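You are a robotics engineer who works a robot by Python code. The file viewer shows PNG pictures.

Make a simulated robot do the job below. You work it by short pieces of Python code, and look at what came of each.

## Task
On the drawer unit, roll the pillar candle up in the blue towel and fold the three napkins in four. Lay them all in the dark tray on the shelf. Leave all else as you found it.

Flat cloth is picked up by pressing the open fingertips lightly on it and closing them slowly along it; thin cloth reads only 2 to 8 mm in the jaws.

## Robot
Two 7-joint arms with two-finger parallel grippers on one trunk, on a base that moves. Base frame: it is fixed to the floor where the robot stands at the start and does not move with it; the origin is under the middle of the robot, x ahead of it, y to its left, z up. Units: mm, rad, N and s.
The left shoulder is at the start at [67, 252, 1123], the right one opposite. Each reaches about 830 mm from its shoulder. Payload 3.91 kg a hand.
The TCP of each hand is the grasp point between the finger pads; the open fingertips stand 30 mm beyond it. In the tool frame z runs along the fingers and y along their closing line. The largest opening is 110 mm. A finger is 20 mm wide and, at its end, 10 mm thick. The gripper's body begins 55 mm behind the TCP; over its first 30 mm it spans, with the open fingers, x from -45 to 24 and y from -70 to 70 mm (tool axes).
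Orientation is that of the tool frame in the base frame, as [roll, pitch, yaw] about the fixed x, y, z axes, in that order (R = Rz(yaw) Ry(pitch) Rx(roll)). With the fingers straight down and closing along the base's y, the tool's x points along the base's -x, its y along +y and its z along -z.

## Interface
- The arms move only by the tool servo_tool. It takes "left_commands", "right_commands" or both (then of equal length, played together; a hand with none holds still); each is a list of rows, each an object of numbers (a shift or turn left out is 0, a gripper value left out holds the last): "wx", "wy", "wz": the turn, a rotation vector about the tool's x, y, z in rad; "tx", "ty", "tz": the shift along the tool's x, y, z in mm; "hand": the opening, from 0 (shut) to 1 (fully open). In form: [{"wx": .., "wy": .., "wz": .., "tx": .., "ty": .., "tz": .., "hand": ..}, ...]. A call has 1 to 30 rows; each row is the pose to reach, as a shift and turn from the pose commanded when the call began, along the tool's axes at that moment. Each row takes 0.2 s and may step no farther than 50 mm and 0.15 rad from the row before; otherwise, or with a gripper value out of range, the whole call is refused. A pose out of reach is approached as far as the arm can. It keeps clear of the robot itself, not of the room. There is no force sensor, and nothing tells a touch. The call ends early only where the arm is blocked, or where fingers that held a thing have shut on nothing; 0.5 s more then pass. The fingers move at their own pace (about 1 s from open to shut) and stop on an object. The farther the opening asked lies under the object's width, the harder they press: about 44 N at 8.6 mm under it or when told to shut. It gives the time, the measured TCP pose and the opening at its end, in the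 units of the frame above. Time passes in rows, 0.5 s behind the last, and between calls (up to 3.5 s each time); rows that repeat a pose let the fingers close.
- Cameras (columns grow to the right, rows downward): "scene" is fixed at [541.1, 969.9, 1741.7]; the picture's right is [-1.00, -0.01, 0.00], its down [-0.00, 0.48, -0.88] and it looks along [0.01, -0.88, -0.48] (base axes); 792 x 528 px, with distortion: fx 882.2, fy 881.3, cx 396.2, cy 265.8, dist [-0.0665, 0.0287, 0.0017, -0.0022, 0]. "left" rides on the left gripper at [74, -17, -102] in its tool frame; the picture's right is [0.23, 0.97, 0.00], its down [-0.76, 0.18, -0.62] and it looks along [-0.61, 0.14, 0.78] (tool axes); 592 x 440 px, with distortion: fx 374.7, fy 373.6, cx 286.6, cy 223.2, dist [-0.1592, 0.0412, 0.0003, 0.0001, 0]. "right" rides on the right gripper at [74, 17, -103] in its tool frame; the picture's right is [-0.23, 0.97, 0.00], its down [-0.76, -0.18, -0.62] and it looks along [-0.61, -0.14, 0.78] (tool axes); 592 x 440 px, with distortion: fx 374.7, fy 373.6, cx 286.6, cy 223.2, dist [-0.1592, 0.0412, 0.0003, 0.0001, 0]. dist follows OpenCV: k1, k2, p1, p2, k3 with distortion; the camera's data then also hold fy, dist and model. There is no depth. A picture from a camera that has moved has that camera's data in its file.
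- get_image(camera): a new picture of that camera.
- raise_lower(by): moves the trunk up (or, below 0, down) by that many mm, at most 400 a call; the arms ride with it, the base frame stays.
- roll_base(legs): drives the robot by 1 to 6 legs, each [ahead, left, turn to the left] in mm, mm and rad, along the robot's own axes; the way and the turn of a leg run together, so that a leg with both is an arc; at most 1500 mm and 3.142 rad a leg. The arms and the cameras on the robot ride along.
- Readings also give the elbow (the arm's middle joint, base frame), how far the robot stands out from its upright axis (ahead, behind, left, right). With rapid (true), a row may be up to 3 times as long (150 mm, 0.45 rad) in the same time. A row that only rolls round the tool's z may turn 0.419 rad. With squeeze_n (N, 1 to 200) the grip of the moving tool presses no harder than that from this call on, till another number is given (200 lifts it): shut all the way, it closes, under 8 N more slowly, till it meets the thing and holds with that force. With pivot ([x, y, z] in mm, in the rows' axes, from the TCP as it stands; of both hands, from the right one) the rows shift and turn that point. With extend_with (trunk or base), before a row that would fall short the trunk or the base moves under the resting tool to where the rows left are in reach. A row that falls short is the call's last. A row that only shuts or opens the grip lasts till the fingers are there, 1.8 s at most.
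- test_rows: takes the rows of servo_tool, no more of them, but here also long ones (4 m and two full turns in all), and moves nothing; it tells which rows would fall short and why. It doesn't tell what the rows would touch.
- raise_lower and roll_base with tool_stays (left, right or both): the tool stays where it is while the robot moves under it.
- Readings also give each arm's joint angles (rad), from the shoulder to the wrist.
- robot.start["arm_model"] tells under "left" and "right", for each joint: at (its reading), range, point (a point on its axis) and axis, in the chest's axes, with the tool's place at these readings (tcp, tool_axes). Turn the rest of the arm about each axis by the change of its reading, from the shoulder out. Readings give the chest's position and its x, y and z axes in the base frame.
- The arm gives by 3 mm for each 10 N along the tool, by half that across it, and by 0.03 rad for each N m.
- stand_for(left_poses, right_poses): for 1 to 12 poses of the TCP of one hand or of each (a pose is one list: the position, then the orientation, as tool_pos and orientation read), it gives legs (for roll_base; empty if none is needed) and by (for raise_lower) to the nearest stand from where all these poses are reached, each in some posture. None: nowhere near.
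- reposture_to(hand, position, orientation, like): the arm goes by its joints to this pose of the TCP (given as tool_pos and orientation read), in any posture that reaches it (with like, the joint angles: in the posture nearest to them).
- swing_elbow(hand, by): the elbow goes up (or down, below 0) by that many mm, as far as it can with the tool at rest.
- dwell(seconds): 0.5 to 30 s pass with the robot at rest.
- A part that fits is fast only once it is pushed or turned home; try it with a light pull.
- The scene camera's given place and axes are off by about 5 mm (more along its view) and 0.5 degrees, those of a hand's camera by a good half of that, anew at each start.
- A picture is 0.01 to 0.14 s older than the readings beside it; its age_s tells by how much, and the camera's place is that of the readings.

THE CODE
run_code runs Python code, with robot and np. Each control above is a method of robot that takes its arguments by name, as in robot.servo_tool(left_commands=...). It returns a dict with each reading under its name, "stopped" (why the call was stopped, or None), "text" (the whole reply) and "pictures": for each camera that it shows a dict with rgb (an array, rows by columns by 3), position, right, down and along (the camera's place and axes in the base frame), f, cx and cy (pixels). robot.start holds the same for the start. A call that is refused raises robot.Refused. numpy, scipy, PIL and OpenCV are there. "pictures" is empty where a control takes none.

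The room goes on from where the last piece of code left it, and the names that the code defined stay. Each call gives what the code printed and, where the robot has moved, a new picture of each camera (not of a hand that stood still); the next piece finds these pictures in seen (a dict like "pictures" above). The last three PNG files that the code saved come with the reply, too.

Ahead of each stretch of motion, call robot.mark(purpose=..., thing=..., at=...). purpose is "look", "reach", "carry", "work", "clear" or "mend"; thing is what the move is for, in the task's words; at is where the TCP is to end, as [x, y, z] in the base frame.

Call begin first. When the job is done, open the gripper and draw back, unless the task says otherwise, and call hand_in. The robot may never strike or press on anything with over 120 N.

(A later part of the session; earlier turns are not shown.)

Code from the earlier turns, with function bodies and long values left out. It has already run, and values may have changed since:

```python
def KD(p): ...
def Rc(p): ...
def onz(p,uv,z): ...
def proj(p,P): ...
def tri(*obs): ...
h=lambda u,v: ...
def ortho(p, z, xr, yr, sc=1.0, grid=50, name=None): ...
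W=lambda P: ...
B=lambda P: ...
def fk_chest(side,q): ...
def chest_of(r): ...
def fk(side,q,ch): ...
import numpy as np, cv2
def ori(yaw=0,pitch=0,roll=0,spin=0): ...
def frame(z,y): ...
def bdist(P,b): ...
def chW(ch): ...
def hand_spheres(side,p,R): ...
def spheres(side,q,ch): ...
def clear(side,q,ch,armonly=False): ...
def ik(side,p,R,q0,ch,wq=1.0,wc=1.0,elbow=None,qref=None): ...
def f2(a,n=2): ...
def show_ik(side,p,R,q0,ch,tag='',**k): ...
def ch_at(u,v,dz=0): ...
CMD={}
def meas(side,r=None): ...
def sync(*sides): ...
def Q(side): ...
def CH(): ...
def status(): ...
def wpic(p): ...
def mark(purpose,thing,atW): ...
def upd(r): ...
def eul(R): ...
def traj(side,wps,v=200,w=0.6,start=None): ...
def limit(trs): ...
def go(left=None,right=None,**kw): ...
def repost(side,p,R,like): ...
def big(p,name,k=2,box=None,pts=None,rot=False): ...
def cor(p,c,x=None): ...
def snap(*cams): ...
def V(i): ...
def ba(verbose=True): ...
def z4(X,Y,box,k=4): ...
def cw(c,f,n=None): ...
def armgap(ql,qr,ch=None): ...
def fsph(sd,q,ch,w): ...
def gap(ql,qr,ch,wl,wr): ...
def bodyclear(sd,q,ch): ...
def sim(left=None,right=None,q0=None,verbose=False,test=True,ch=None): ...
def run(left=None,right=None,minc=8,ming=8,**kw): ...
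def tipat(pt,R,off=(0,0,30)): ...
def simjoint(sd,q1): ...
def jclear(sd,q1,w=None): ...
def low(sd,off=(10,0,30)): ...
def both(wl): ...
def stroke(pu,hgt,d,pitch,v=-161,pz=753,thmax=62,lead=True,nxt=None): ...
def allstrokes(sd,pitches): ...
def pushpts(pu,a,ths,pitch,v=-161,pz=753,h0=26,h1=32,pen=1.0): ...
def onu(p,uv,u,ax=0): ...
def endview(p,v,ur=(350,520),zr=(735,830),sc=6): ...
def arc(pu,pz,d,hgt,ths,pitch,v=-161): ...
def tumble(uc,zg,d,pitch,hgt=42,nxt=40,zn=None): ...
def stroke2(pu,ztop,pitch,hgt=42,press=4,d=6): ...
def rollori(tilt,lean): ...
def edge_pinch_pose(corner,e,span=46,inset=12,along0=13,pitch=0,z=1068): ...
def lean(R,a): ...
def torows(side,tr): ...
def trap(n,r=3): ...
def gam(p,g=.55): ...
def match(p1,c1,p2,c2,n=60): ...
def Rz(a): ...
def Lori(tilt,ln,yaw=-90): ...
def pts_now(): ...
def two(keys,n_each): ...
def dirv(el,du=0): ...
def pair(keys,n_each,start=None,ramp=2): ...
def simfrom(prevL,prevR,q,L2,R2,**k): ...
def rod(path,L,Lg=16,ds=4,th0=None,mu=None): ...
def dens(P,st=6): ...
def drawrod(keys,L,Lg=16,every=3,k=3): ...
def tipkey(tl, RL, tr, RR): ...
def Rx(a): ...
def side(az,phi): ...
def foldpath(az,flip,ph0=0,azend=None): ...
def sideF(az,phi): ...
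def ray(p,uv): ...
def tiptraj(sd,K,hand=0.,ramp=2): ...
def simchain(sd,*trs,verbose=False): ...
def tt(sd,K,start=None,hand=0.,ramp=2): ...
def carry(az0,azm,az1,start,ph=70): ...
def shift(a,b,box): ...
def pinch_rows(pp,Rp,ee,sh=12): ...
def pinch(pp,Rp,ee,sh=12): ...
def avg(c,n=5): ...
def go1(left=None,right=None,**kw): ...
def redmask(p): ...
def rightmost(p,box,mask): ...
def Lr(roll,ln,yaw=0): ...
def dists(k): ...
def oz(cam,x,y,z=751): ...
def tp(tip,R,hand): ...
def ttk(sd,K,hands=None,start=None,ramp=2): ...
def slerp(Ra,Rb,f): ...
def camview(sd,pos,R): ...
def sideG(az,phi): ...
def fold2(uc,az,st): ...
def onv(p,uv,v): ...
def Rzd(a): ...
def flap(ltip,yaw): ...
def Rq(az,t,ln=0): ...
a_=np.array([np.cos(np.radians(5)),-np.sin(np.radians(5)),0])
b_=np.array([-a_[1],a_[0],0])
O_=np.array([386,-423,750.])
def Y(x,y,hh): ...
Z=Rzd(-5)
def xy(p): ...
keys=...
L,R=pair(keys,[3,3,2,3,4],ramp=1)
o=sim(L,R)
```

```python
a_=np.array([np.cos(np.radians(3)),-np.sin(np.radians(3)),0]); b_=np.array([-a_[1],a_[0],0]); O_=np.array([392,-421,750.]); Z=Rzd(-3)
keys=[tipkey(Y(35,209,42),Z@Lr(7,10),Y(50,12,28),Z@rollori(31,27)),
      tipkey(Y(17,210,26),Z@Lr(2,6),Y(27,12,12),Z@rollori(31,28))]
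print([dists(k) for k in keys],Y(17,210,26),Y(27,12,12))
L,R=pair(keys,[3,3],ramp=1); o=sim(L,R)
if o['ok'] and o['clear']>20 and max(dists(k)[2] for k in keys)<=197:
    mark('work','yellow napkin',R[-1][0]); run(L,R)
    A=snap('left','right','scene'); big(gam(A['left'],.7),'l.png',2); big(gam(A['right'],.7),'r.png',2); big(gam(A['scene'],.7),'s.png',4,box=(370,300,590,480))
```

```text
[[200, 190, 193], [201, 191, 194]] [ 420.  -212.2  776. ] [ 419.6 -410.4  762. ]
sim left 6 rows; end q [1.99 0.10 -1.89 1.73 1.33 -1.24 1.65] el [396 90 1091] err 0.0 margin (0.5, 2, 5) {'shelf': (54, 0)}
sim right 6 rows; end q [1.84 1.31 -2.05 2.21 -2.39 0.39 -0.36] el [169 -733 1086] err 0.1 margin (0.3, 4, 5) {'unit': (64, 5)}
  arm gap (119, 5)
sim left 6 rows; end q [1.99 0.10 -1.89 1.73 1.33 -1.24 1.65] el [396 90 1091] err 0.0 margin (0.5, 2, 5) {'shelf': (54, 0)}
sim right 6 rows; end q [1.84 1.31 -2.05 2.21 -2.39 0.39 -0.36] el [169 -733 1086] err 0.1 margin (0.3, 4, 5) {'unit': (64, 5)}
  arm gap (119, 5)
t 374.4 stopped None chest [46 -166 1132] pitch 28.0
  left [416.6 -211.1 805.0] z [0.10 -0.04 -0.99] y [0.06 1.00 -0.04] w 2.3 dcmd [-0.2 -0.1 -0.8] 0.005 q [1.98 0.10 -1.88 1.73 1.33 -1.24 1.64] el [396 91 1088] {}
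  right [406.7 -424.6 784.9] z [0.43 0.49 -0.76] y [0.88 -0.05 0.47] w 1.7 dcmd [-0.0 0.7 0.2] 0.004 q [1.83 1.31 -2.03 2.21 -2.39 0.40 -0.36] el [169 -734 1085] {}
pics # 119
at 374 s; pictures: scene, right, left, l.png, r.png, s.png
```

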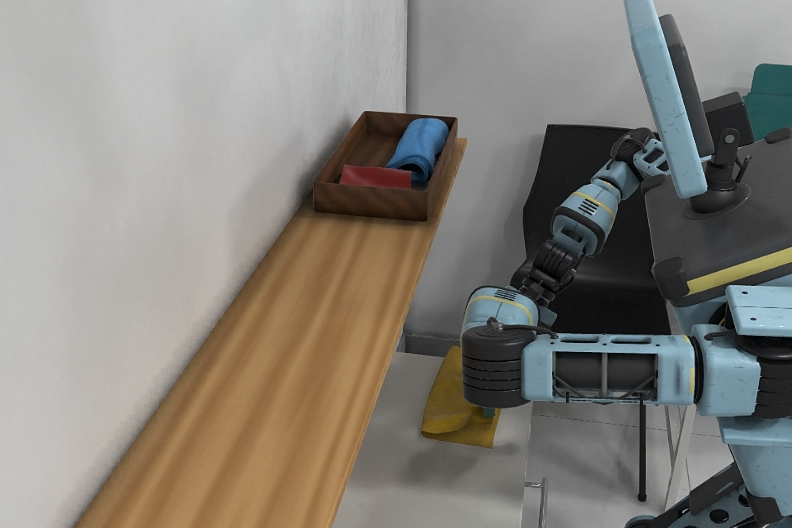

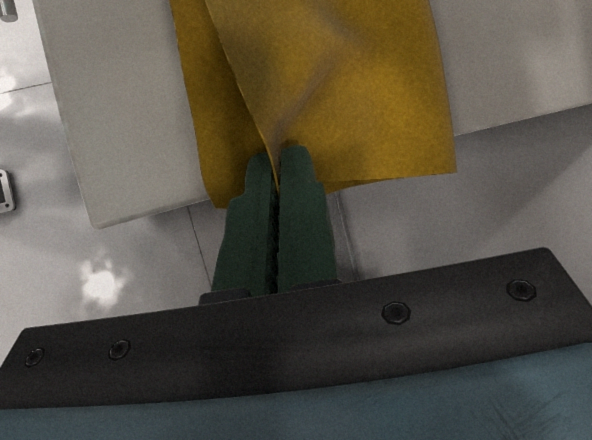

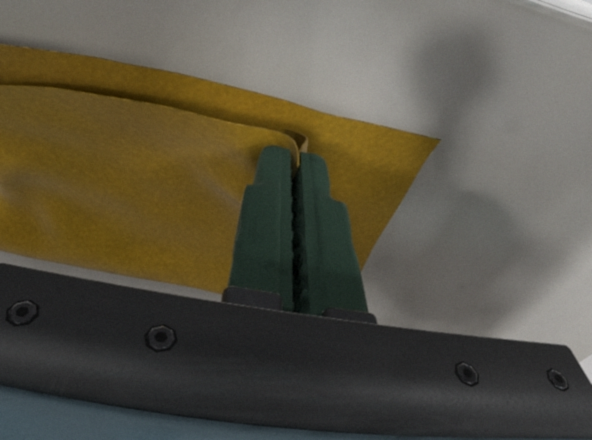

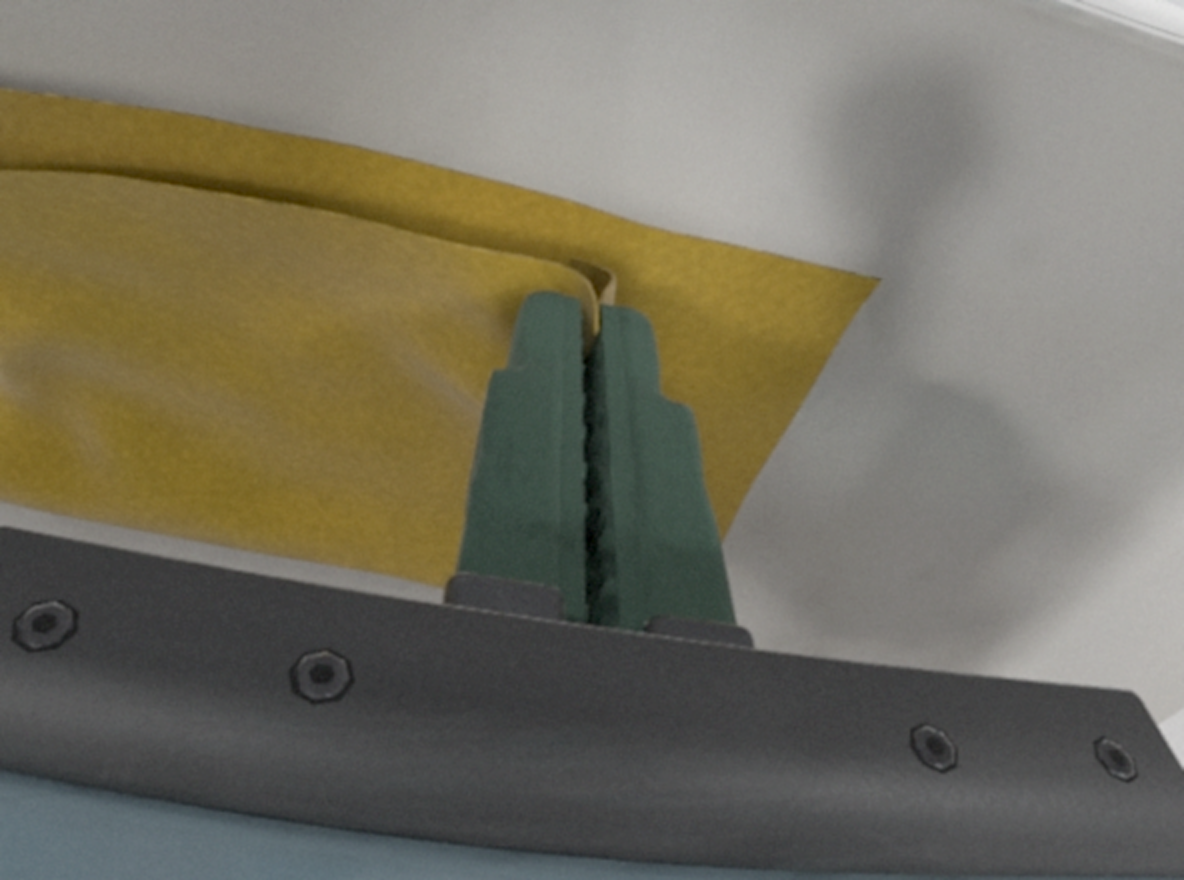

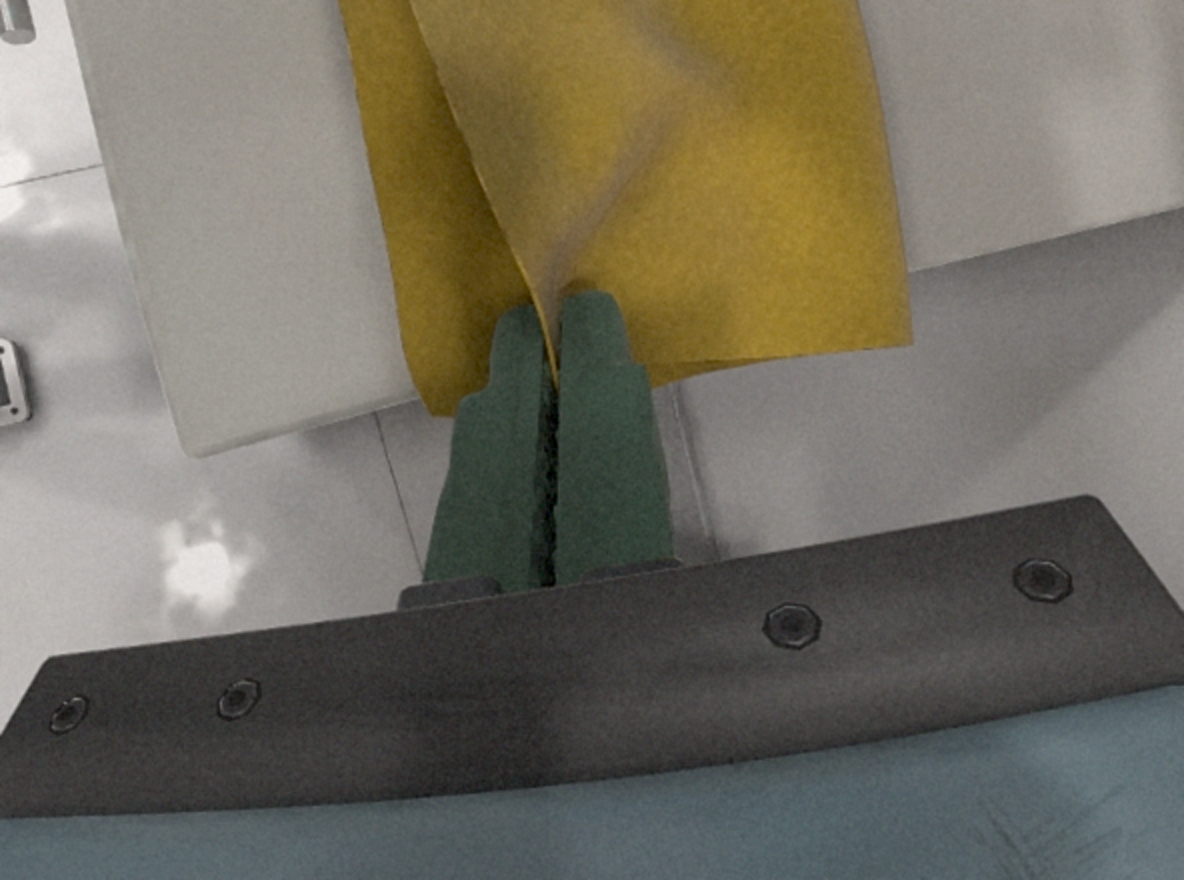

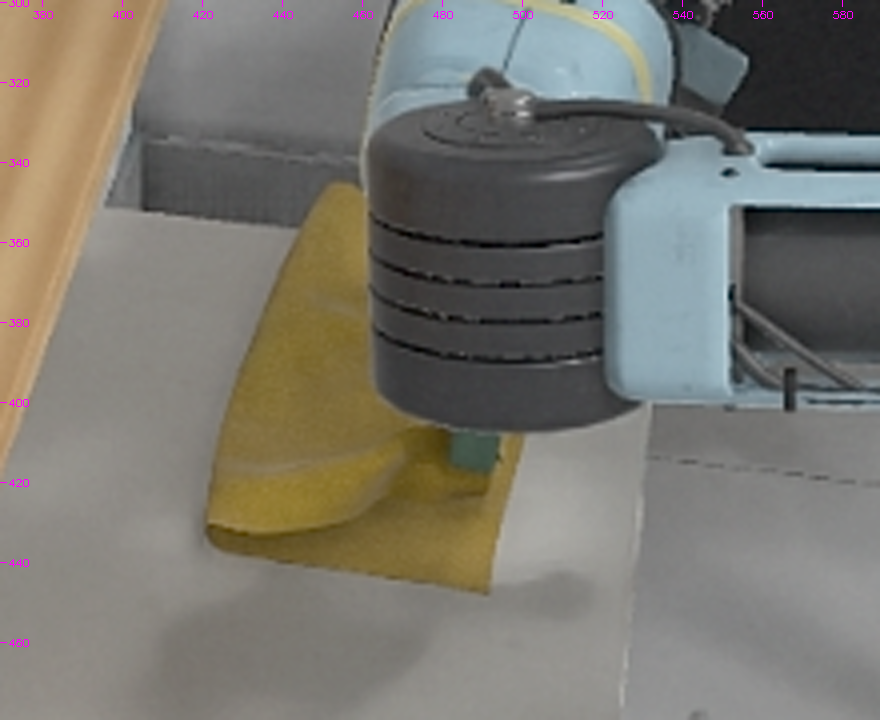

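```python
for n,(c,x,y,z) in dict(Lcorner=('left',882,280,751),Lhem=('left',380,152,751),bit=('left',572,262,753),Rcor=('right',430,415,747),Rhem=('right',340,0,748),Rfoldc=('right',913,344,750),Rfold2=('right',858,0,754),T=('right',415,395,747)).items():
    p=oz(c,x,y,z); print(n,p,xy(p))
L=[tp(Y(17,207,32),Z@Lr(-6,6),0),tp(Y(17,206,33),Z@Lr(-14,6),0),tp(Y(17,201,27),Z@Lr(-15,6),0),tp(Y(17,195,21),Z@Lr(-11,5),0),tp(Y(16,192,14),Z@Lr(-5,4),0)]
o=sim(L,None)
if o['ok'] and o['clear']>20 and o['gap']>25:
    run(L,None)
    A=snap('left','scene'); big(gam(A['left'],.7),'l.png',4,box=(200,80,460,260)); big(gam(A['scene'],.7),'s.png',5,box=(400,380,540,470))
```

```text
Lcorner [ 404.6 -150.4  751. ] [ -2. 271.]
Lhem [ 398.2 -257.8  751. ] [ -2. 163.]
bit [ 414.2 -216.3  753. ] [ 11. 206.]
Rcor [ 391.9 -419.3  747. ] [-0.  2.]
Rhem [ 395.5 -330.2  748. ] [-1. 91.]
Rfoldc [ 523.5 -434.9  750. ] [132.  -7.]
Rfold2 [ 528.  -341.1  754. ] [132.  87.]
T [ 390.  -414.5  747. ] [-2.  6.]
sim left 5 rows; end q [1.96 -0.04 -1.89 1.57 1.40 -1.35 1.61] el [392 44 1080] err 0.0 margin (0.27, 2, 2) {'shelf': (61, 0)}
  arm gap (76, 2)
sim left 5 rows; end q [1.96 -0.04 -1.89 1.57 1.40 -1.35 1.61] el [392 44 1080] err 0.0 margin (0.27, 2, 2) {'shelf': (61, 0)}
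  arm gap (76, 2)
t 375.7 stopped None chest [46 -166 1132] pitch 28.1
  left [415.6 -232.3 793.7] z [0.07 0.08 -0.99] y [0.04 1.00 0.09] w 2.3 dcmd [-0.2 0.3 -0.1] 0.003 q [1.97 -0.04 -1.90 1.57 1.41 -1.33 1.61] el [393 44 1083] {}
  right [407.1 -424.2 785.1] z [0.43 0.49 -0.76] y [0.88 -0.05 0.47] w 1.7 dcmd [0.3 1.0 0.4] 0.004 q [1.87 1.31 -2.07 2.22 -2.40 0.40 -0.35] el [171 -733 1087] {}
pics # 120
at 376 s; pictures: scene, left, l.png, s.png
```

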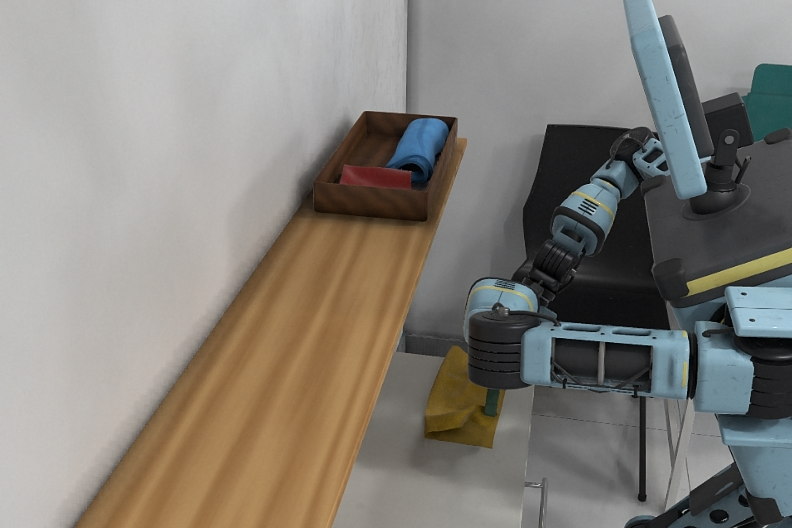

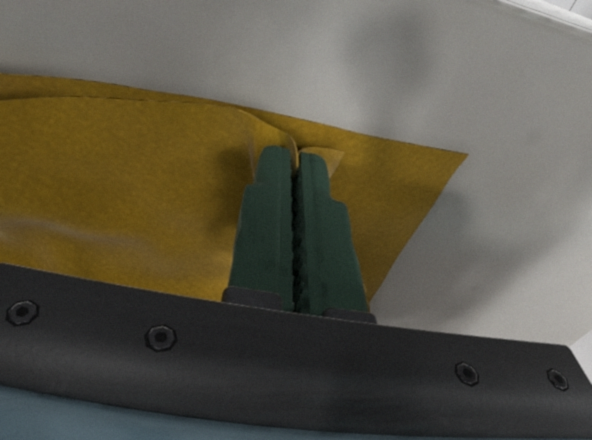

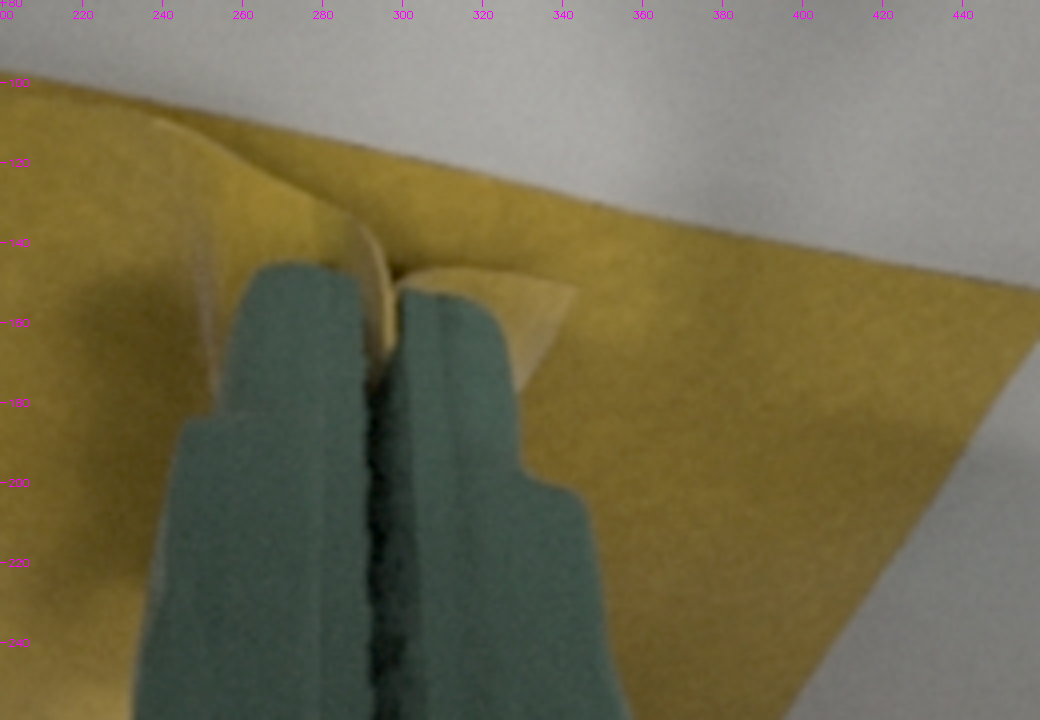

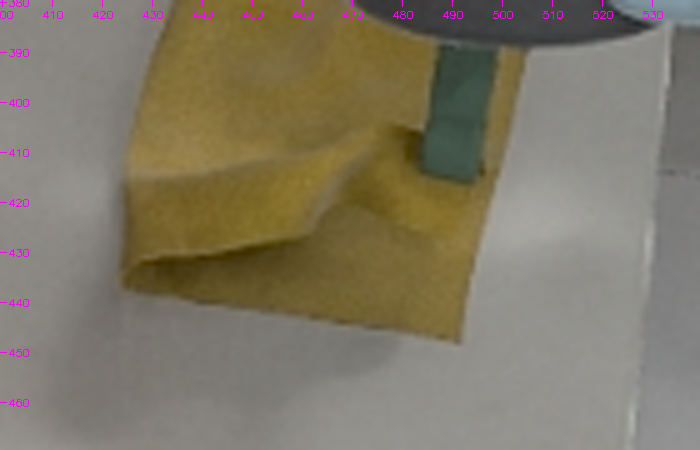

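```python
RL0=Z@Lr(0,3)
L=[tp(Y(16,197,9),Z@Lr(-2,3),0),tp(Y(15,204,7),RL0,0),tp(Y(15,209,4),RL0,0),tp(Y(15,210,2),RL0,0)]
for hh in (.12,.22,.32,.42): L.append(tp(Y(15,210+hh*55,1.5),RL0,hh))
L.append(L[-1])
run(L,None)
A=snap('left','scene'); big(gam(A['left'],.7),'l.png',2); big(gam(A['scene'],.7),'s.png',5,box=(400,380,540,470))
```

```text
sim left 9 rows; end q [1.96 0.13 -1.91 1.71 1.35 -1.24 1.59] el [394 101 1077] err 0.0 margin (0.41, 2, 0) {'shelf': (59, 8)}
  arm gap (99, 0)
t 377.7 stopped None chest [46 -166 1132] pitch 28.0
  left [417.7 -188.5 781.4] z [0.05 -0.01 -1.00] y [0.05 1.00 -0.00] w 46.5 dcmd [0.1 0.4 -0.1] 0.006 q [1.95 0.13 -1.92 1.71 1.35 -1.23 1.59] el [394 102 1077] {'shelf': 59}
  right [407.0 -424.2 784.9] z [0.43 0.49 -0.76] y [0.88 -0.05 0.47] w 1.7 dcmd [0.2 1.0 0.2] 0.005 q [1.87 1.31 -2.07 2.21 -2.40 0.40 -0.35] el [171 -733 1087] {}
pics # 121
at 378 s; pictures: scene, left, l.png, s.png
```

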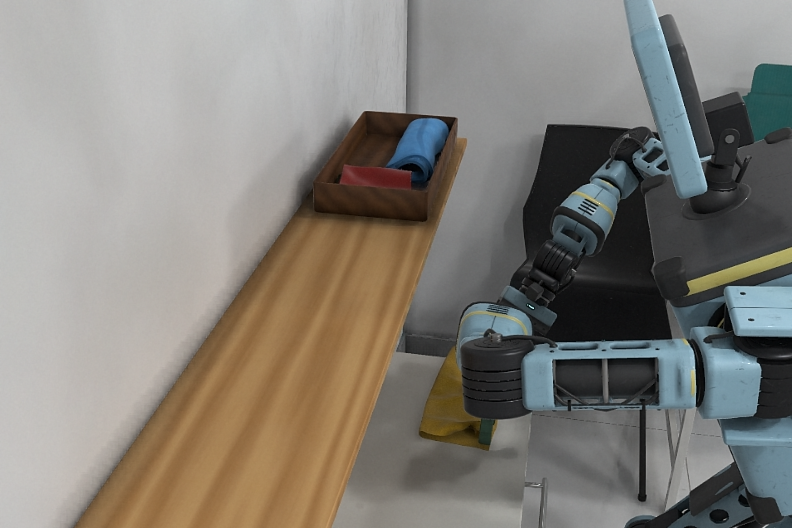

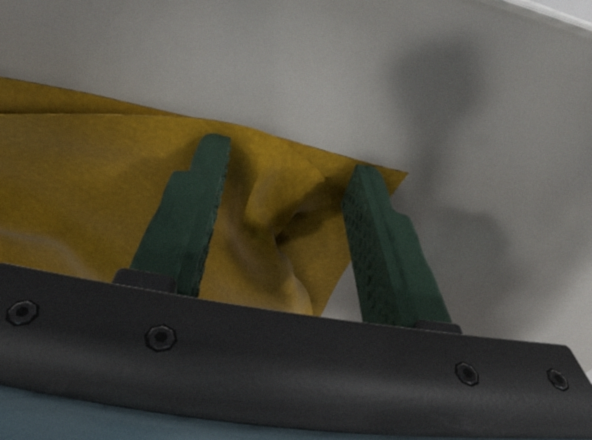

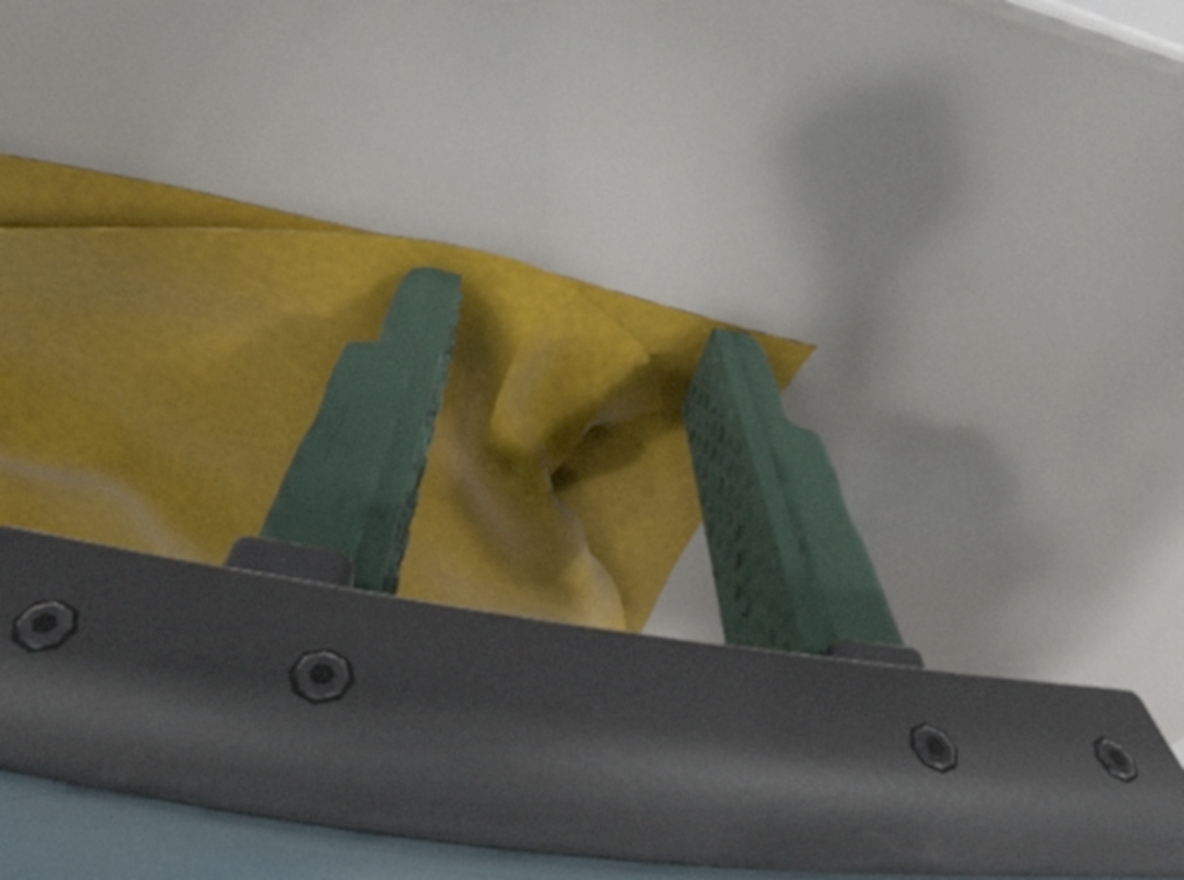

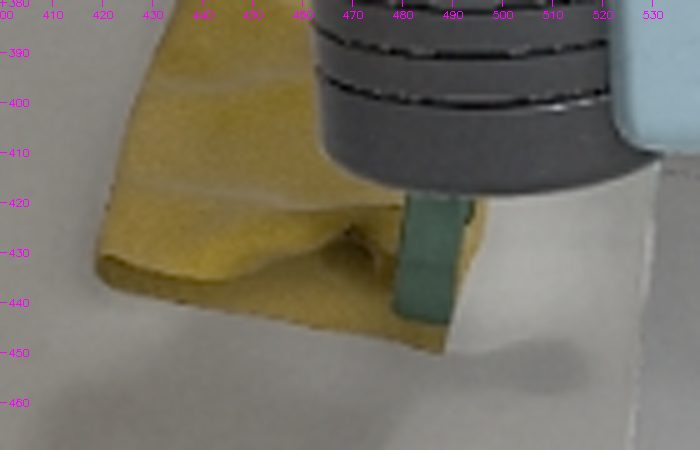

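```python
pl=avg('left'); 
g=pl['rgb'].astype(float); 
import cv2
from PIL import Image
crop=g[110:320,220:430].mean(2); crop=cv2.GaussianBlur(crop,(0,0),.7); lo,hi=np.percentile(crop,[2,70]); im=np.clip((crop-lo)/(hi-lo),0,1)*255
Image.fromarray(cv2.resize(im,None,fx=5,fy=5,interpolation=cv2.INTER_CUBIC).clip(0,255).astype(np.uint8)).save('l.png')
ps=avg('scene'); big(gam(ps,.7),'s.png',10,box=(410,405,510,460))
for n,(c,x,y,z) in dict(Lcorner=('left',817,346,751),Lhem=('left',180,188,751),c=('left',650,355,754),top=('left',180,227,754)).items():
    p=oz(c,x,y,z); print(n,p,xy(p))
```

```text
pics # 122
pics # 123
Lcorner [ 409.4 -143.6  751. ] [  3. 278.]
Lhem [ 397.9 -263.5  751. ] [ -2. 158.]
c [ 416.  -175.6  754. ] [ 11. 246.]
top [ 403.9 -263.   754. ] [  4. 158.]
at 378 s; pictures: l.png, s.png
```

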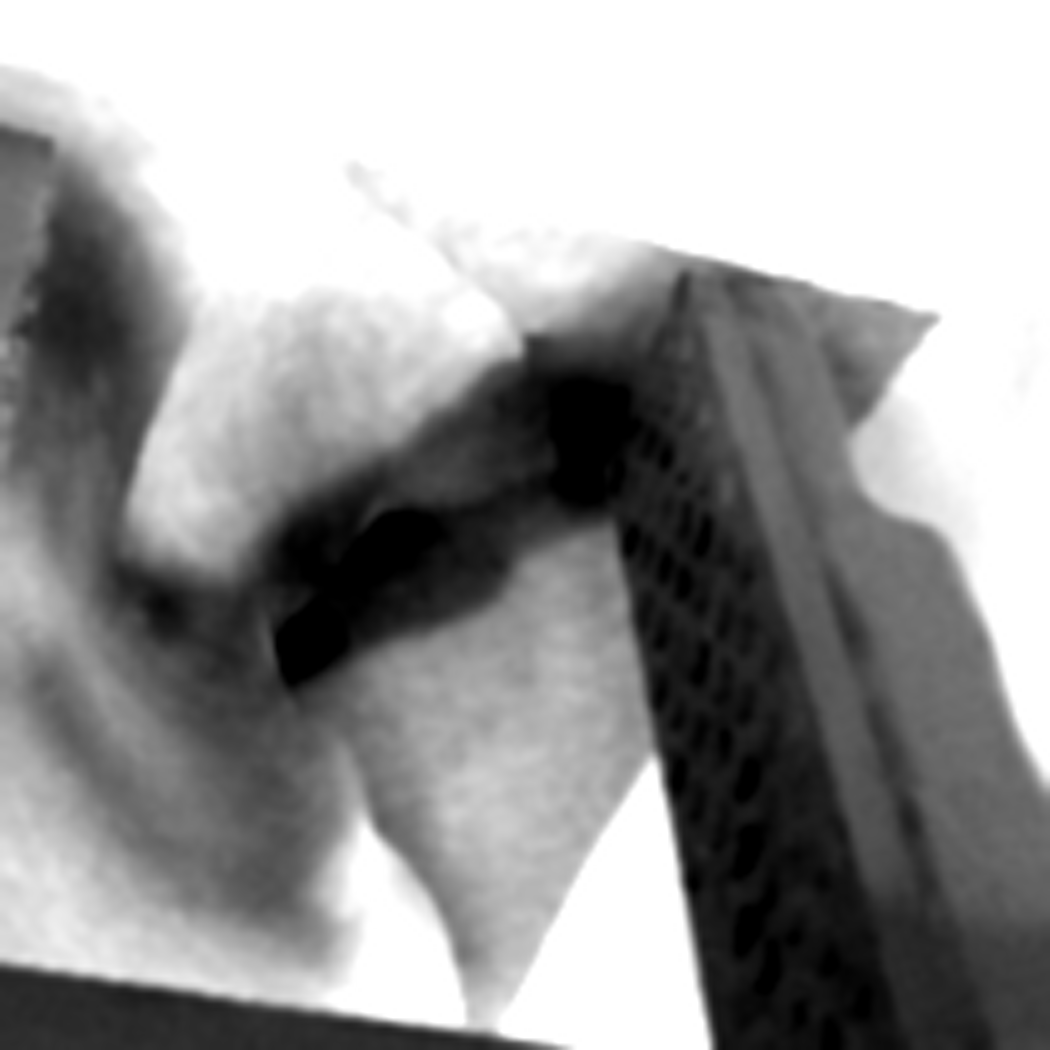

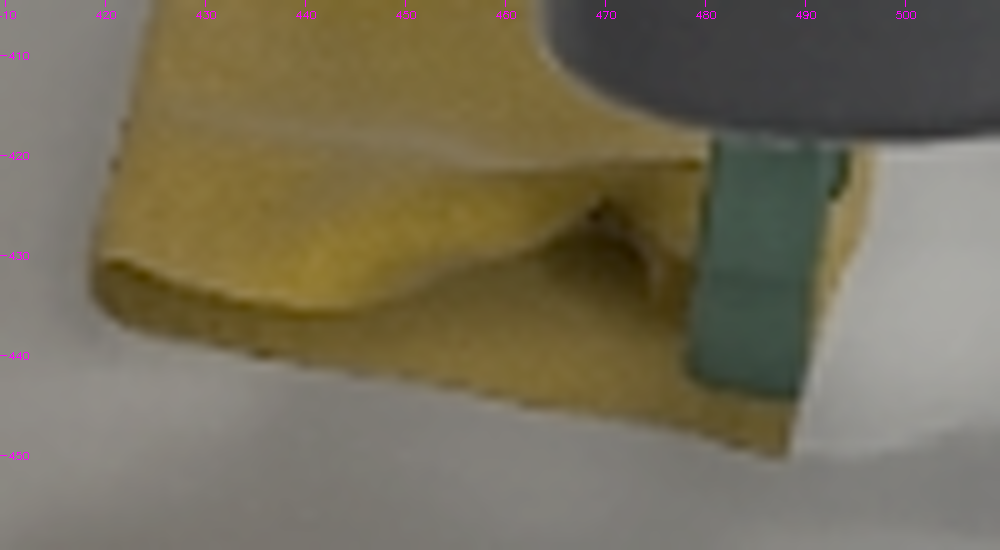

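```python
def fing(x,yin,yout,hh): return tp(Y(x,(yin+yout)/2,hh),RL0,(yout-yin)/110)
mark('mend','yellow napkin',Y(21,235,30))
L=[fing(18,210,256,9),fing(21,210,245,9),fing(21,210,238,6),fing(21,210,235,1),fing(21,210,235,-1)]
run(L,None)
A=snap('left'); big(gam(A['left'],.7),'l.png',4,box=(180,100,440,320))
```

```text
sim left 5 rows; end q [1.95 0.10 -1.91 1.66 1.36 -1.23 1.57] el [394 90 1075] err 0.0 margin (0.5, 2, 4) {'shelf': (54, 1)}
  arm gap (130, 3)
t 379.0 stopped None chest [46 -166 1132] pitch 28.0
  left [423.7 -199.4 780.8] z [0.05 -0.01 -1.00] y [0.05 1.00 -0.00] w 25.1 dcmd [0.6 0.4 1.8] 0.005 q [1.94 0.10 -1.90 1.66 1.36 -1.24 1.57] el [394 92 1074] {'shelf': 56}
  right [406.8 -424.3 785.2] z [0.43 0.49 -0.76] y [0.88 -0.05 0.47] w 1.7 dcmd [0.1 0.9 0.5] 0.004 q [1.86 1.31 -2.07 2.21 -2.40 0.40 -0.35] el [171 -733 1087] {}
pics # 124
at 379 s; pictures: scene, left, l.png
```

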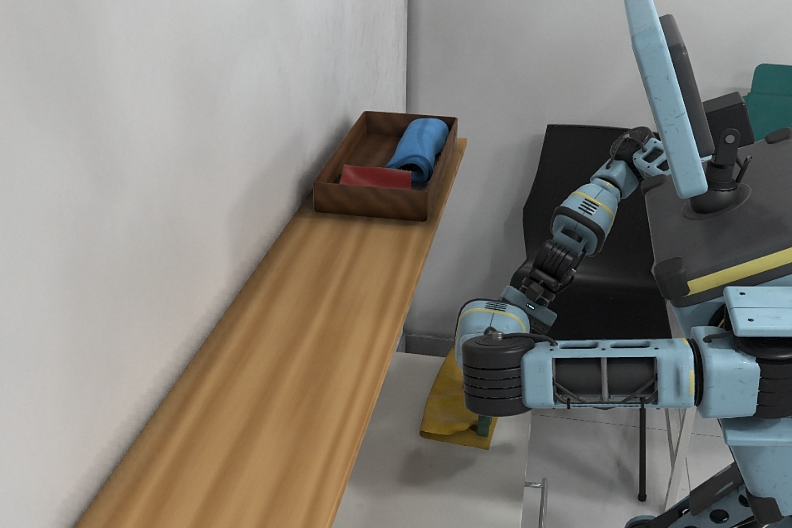

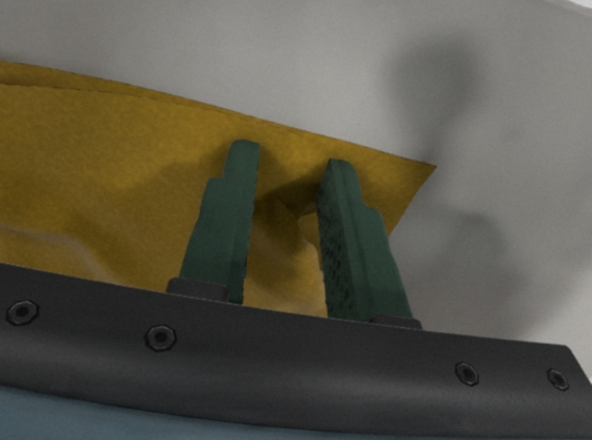

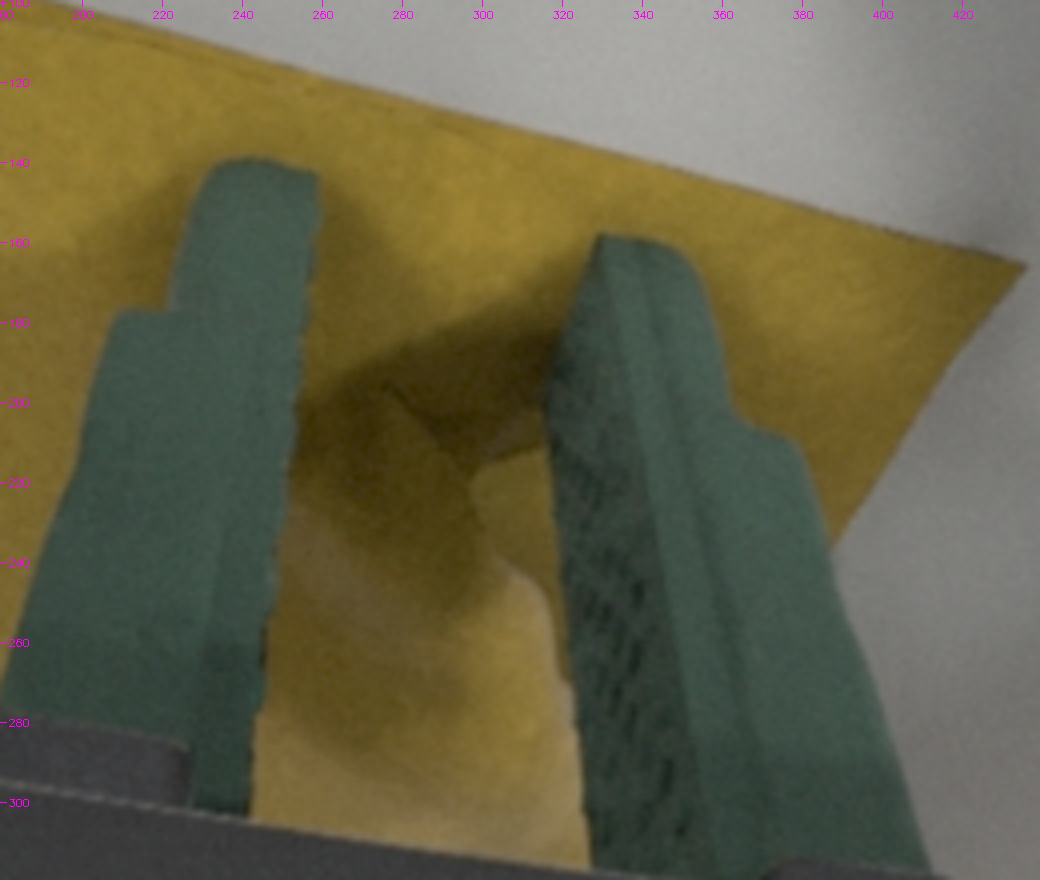

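```python
def fing2(pin,pout,hh):
    pin=np.array(pin,float); pout=np.array(pout,float); dv=pout-pin; ang=np.degrees(np.arctan2(-dv[0],dv[1])); c=(pin+pout)/2
    return tp(Y(c[0],c[1],hh),Rzd(ang)@RL0,(np.linalg.norm(dv)-10)/110)
L=[fing2((21,205),(21-14*f,240+22*f),-.5) for f in (.25,.5,.75,1,1)]
run(L,None)
A=snap('left','scene'); big(gam(A['left'],.7),'l.png',4,box=(180,100,440,320)); big(gam(A['scene'],.7),'s.png',8,box=(405,395,520,460))
```

```text
sim left 5 rows; end q [1.93 0.13 -1.90 1.70 1.34 -1.26 1.83] el [393 100 1072] err 0.0 margin (0.51, 2, 0) {'shelf': (58, 0)}
  arm gap (133, 0)
t 380.1 stopped None chest [46 -167 1131] pitch 28.0
  left [417.6 -189.4 780.6] z [0.05 0.00 -1.00] y [-0.18 0.98 -0.01] w 49.2 dcmd [0.9 -0.6 1.1] 0.008 q [1.95 0.13 -1.91 1.71 1.35 -1.25 1.83] el [394 101 1074] {'shelf': 60}
  right [406.8 -424.5 785.1] z [0.43 0.49 -0.76] y [0.88 -0.05 0.47] w 1.7 dcmd [0.1 0.7 0.4] 0.004 q [1.87 1.31 -2.07 2.22 -2.40 0.40 -0.35] el [171 -733 1087] {}
pics # 125
at 380 s; pictures: scene, left, l.png, s.png
```

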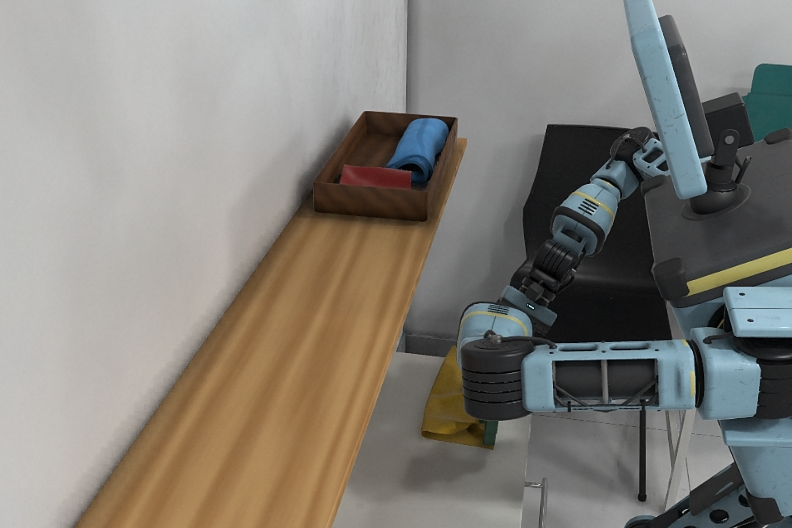

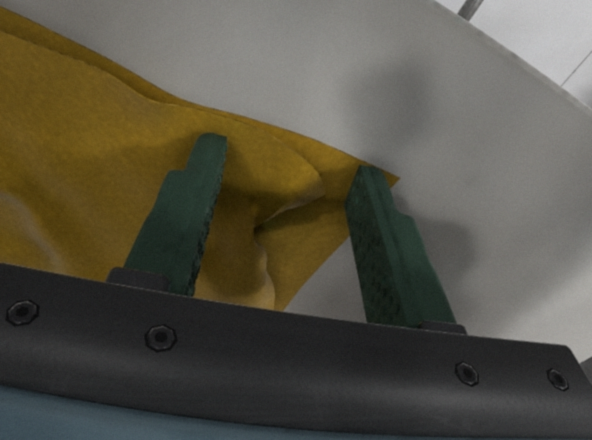

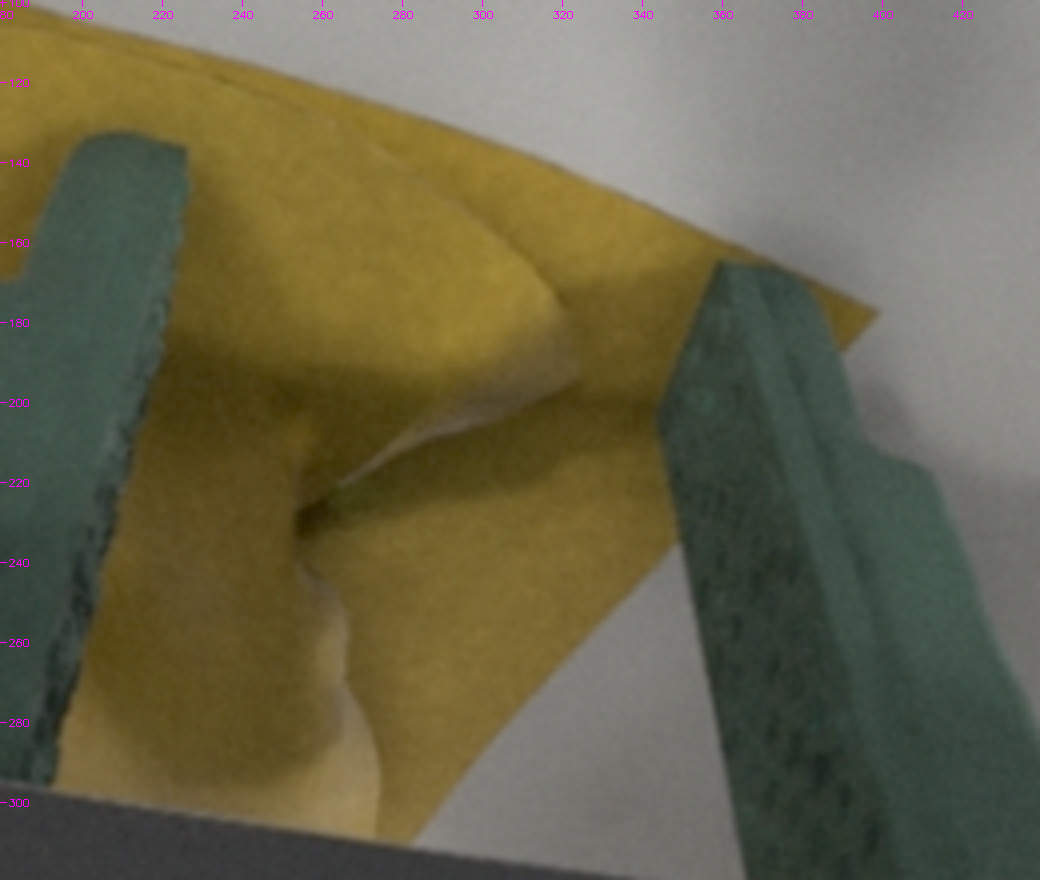

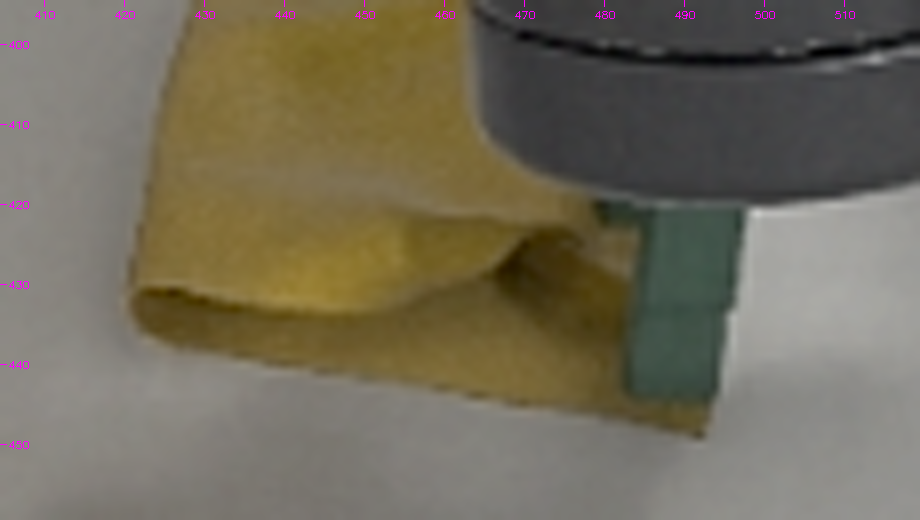

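```python
A=snap('right','left','scene'); big(gam(A['right'],.7),'r.png',2)
print(tri((A['left'],(324,194)),(A['scene'],(477.5,425))))
p=onz(A['left'],np.array((399,177.)),751); print(p,xy(p))
```

```text
pics # 126
(array([ 428.2, -178.9,  763.2]), [12.8, 12.8])
[ 401.8 -150.   751. ] [ -4. 271.]
at 380 s; pictures: r.png
```

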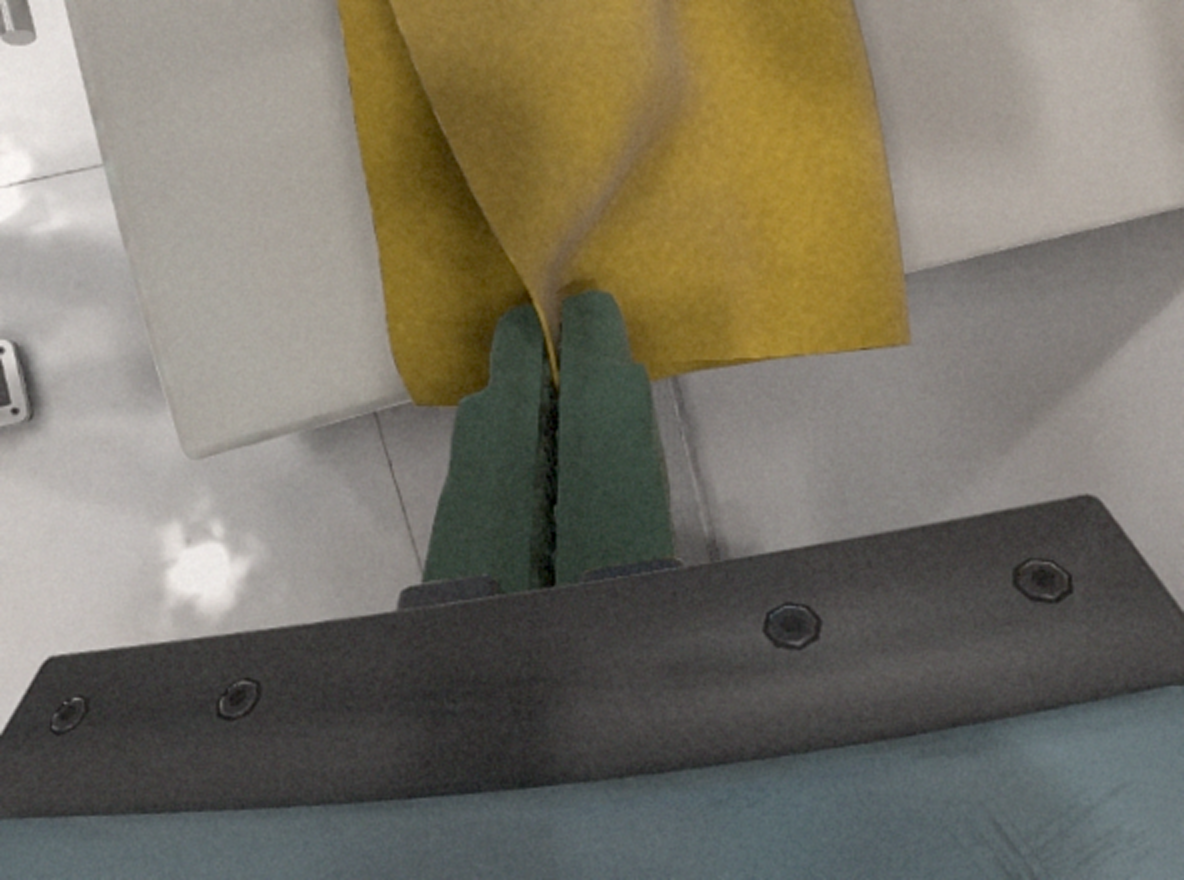

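```python
pL,RLc,hL=CMD['left']; pR,RRc,_=CMD['right']
L=[(pL+[0,-dv,0],RLc,hL) for dv in (4,11,18,22)]
R=[(pR+[0,-dv,0],RRc,0.) for dv in (4,11,18,22)]
mark('work','yellow napkin',R[-1][0]); run(L,R)
A=snap('right','left','scene'); big(gam(A['left'],.7),'l.png',2); big(gam(A['right'],.7),'r.png',2); big(gam(A['scene'],.7),'s.png',5,box=(400,330,540,470))
```

```text
sim left 4 rows; end q [1.94 0.06 -1.90 1.64 1.36 -1.26 1.83] el [393 78 1071] err 0.0 margin (0.46, 2, 3) {'shelf': (60, 0)}
sim right 4 rows; end q [1.93 1.36 -2.13 2.19 -2.25 0.34 -0.51] el [156 -739 1094] err 0.1 margin (0.3, 4, 0) {'unit': (66, 0)}
  arm gap (141, 0)
t 381.4 stopped None chest [46 -166 1131] pitch 28.0
  left [416.8 -210.9 780.6] z [0.05 0.00 -1.00] y [-0.19 0.98 -0.01] w 48.8 dcmd [0.2 -0.1 1.1] 0.006 q [1.93 0.07 -1.89 1.65 1.36 -1.26 1.83] el [394 81 1070] {}
  right [406.9 -446.4 785.6] z [0.43 0.49 -0.76] y [0.88 -0.05 0.47] w 1.7 dcmd [0.1 0.8 0.9] 0.005 q [1.92 1.36 -2.12 2.19 -2.25 0.35 -0.52] el [156 -738 1094] {}
pics # 127
at 382 s; pictures: scene, right, left, l.png, r.png, s.png
```

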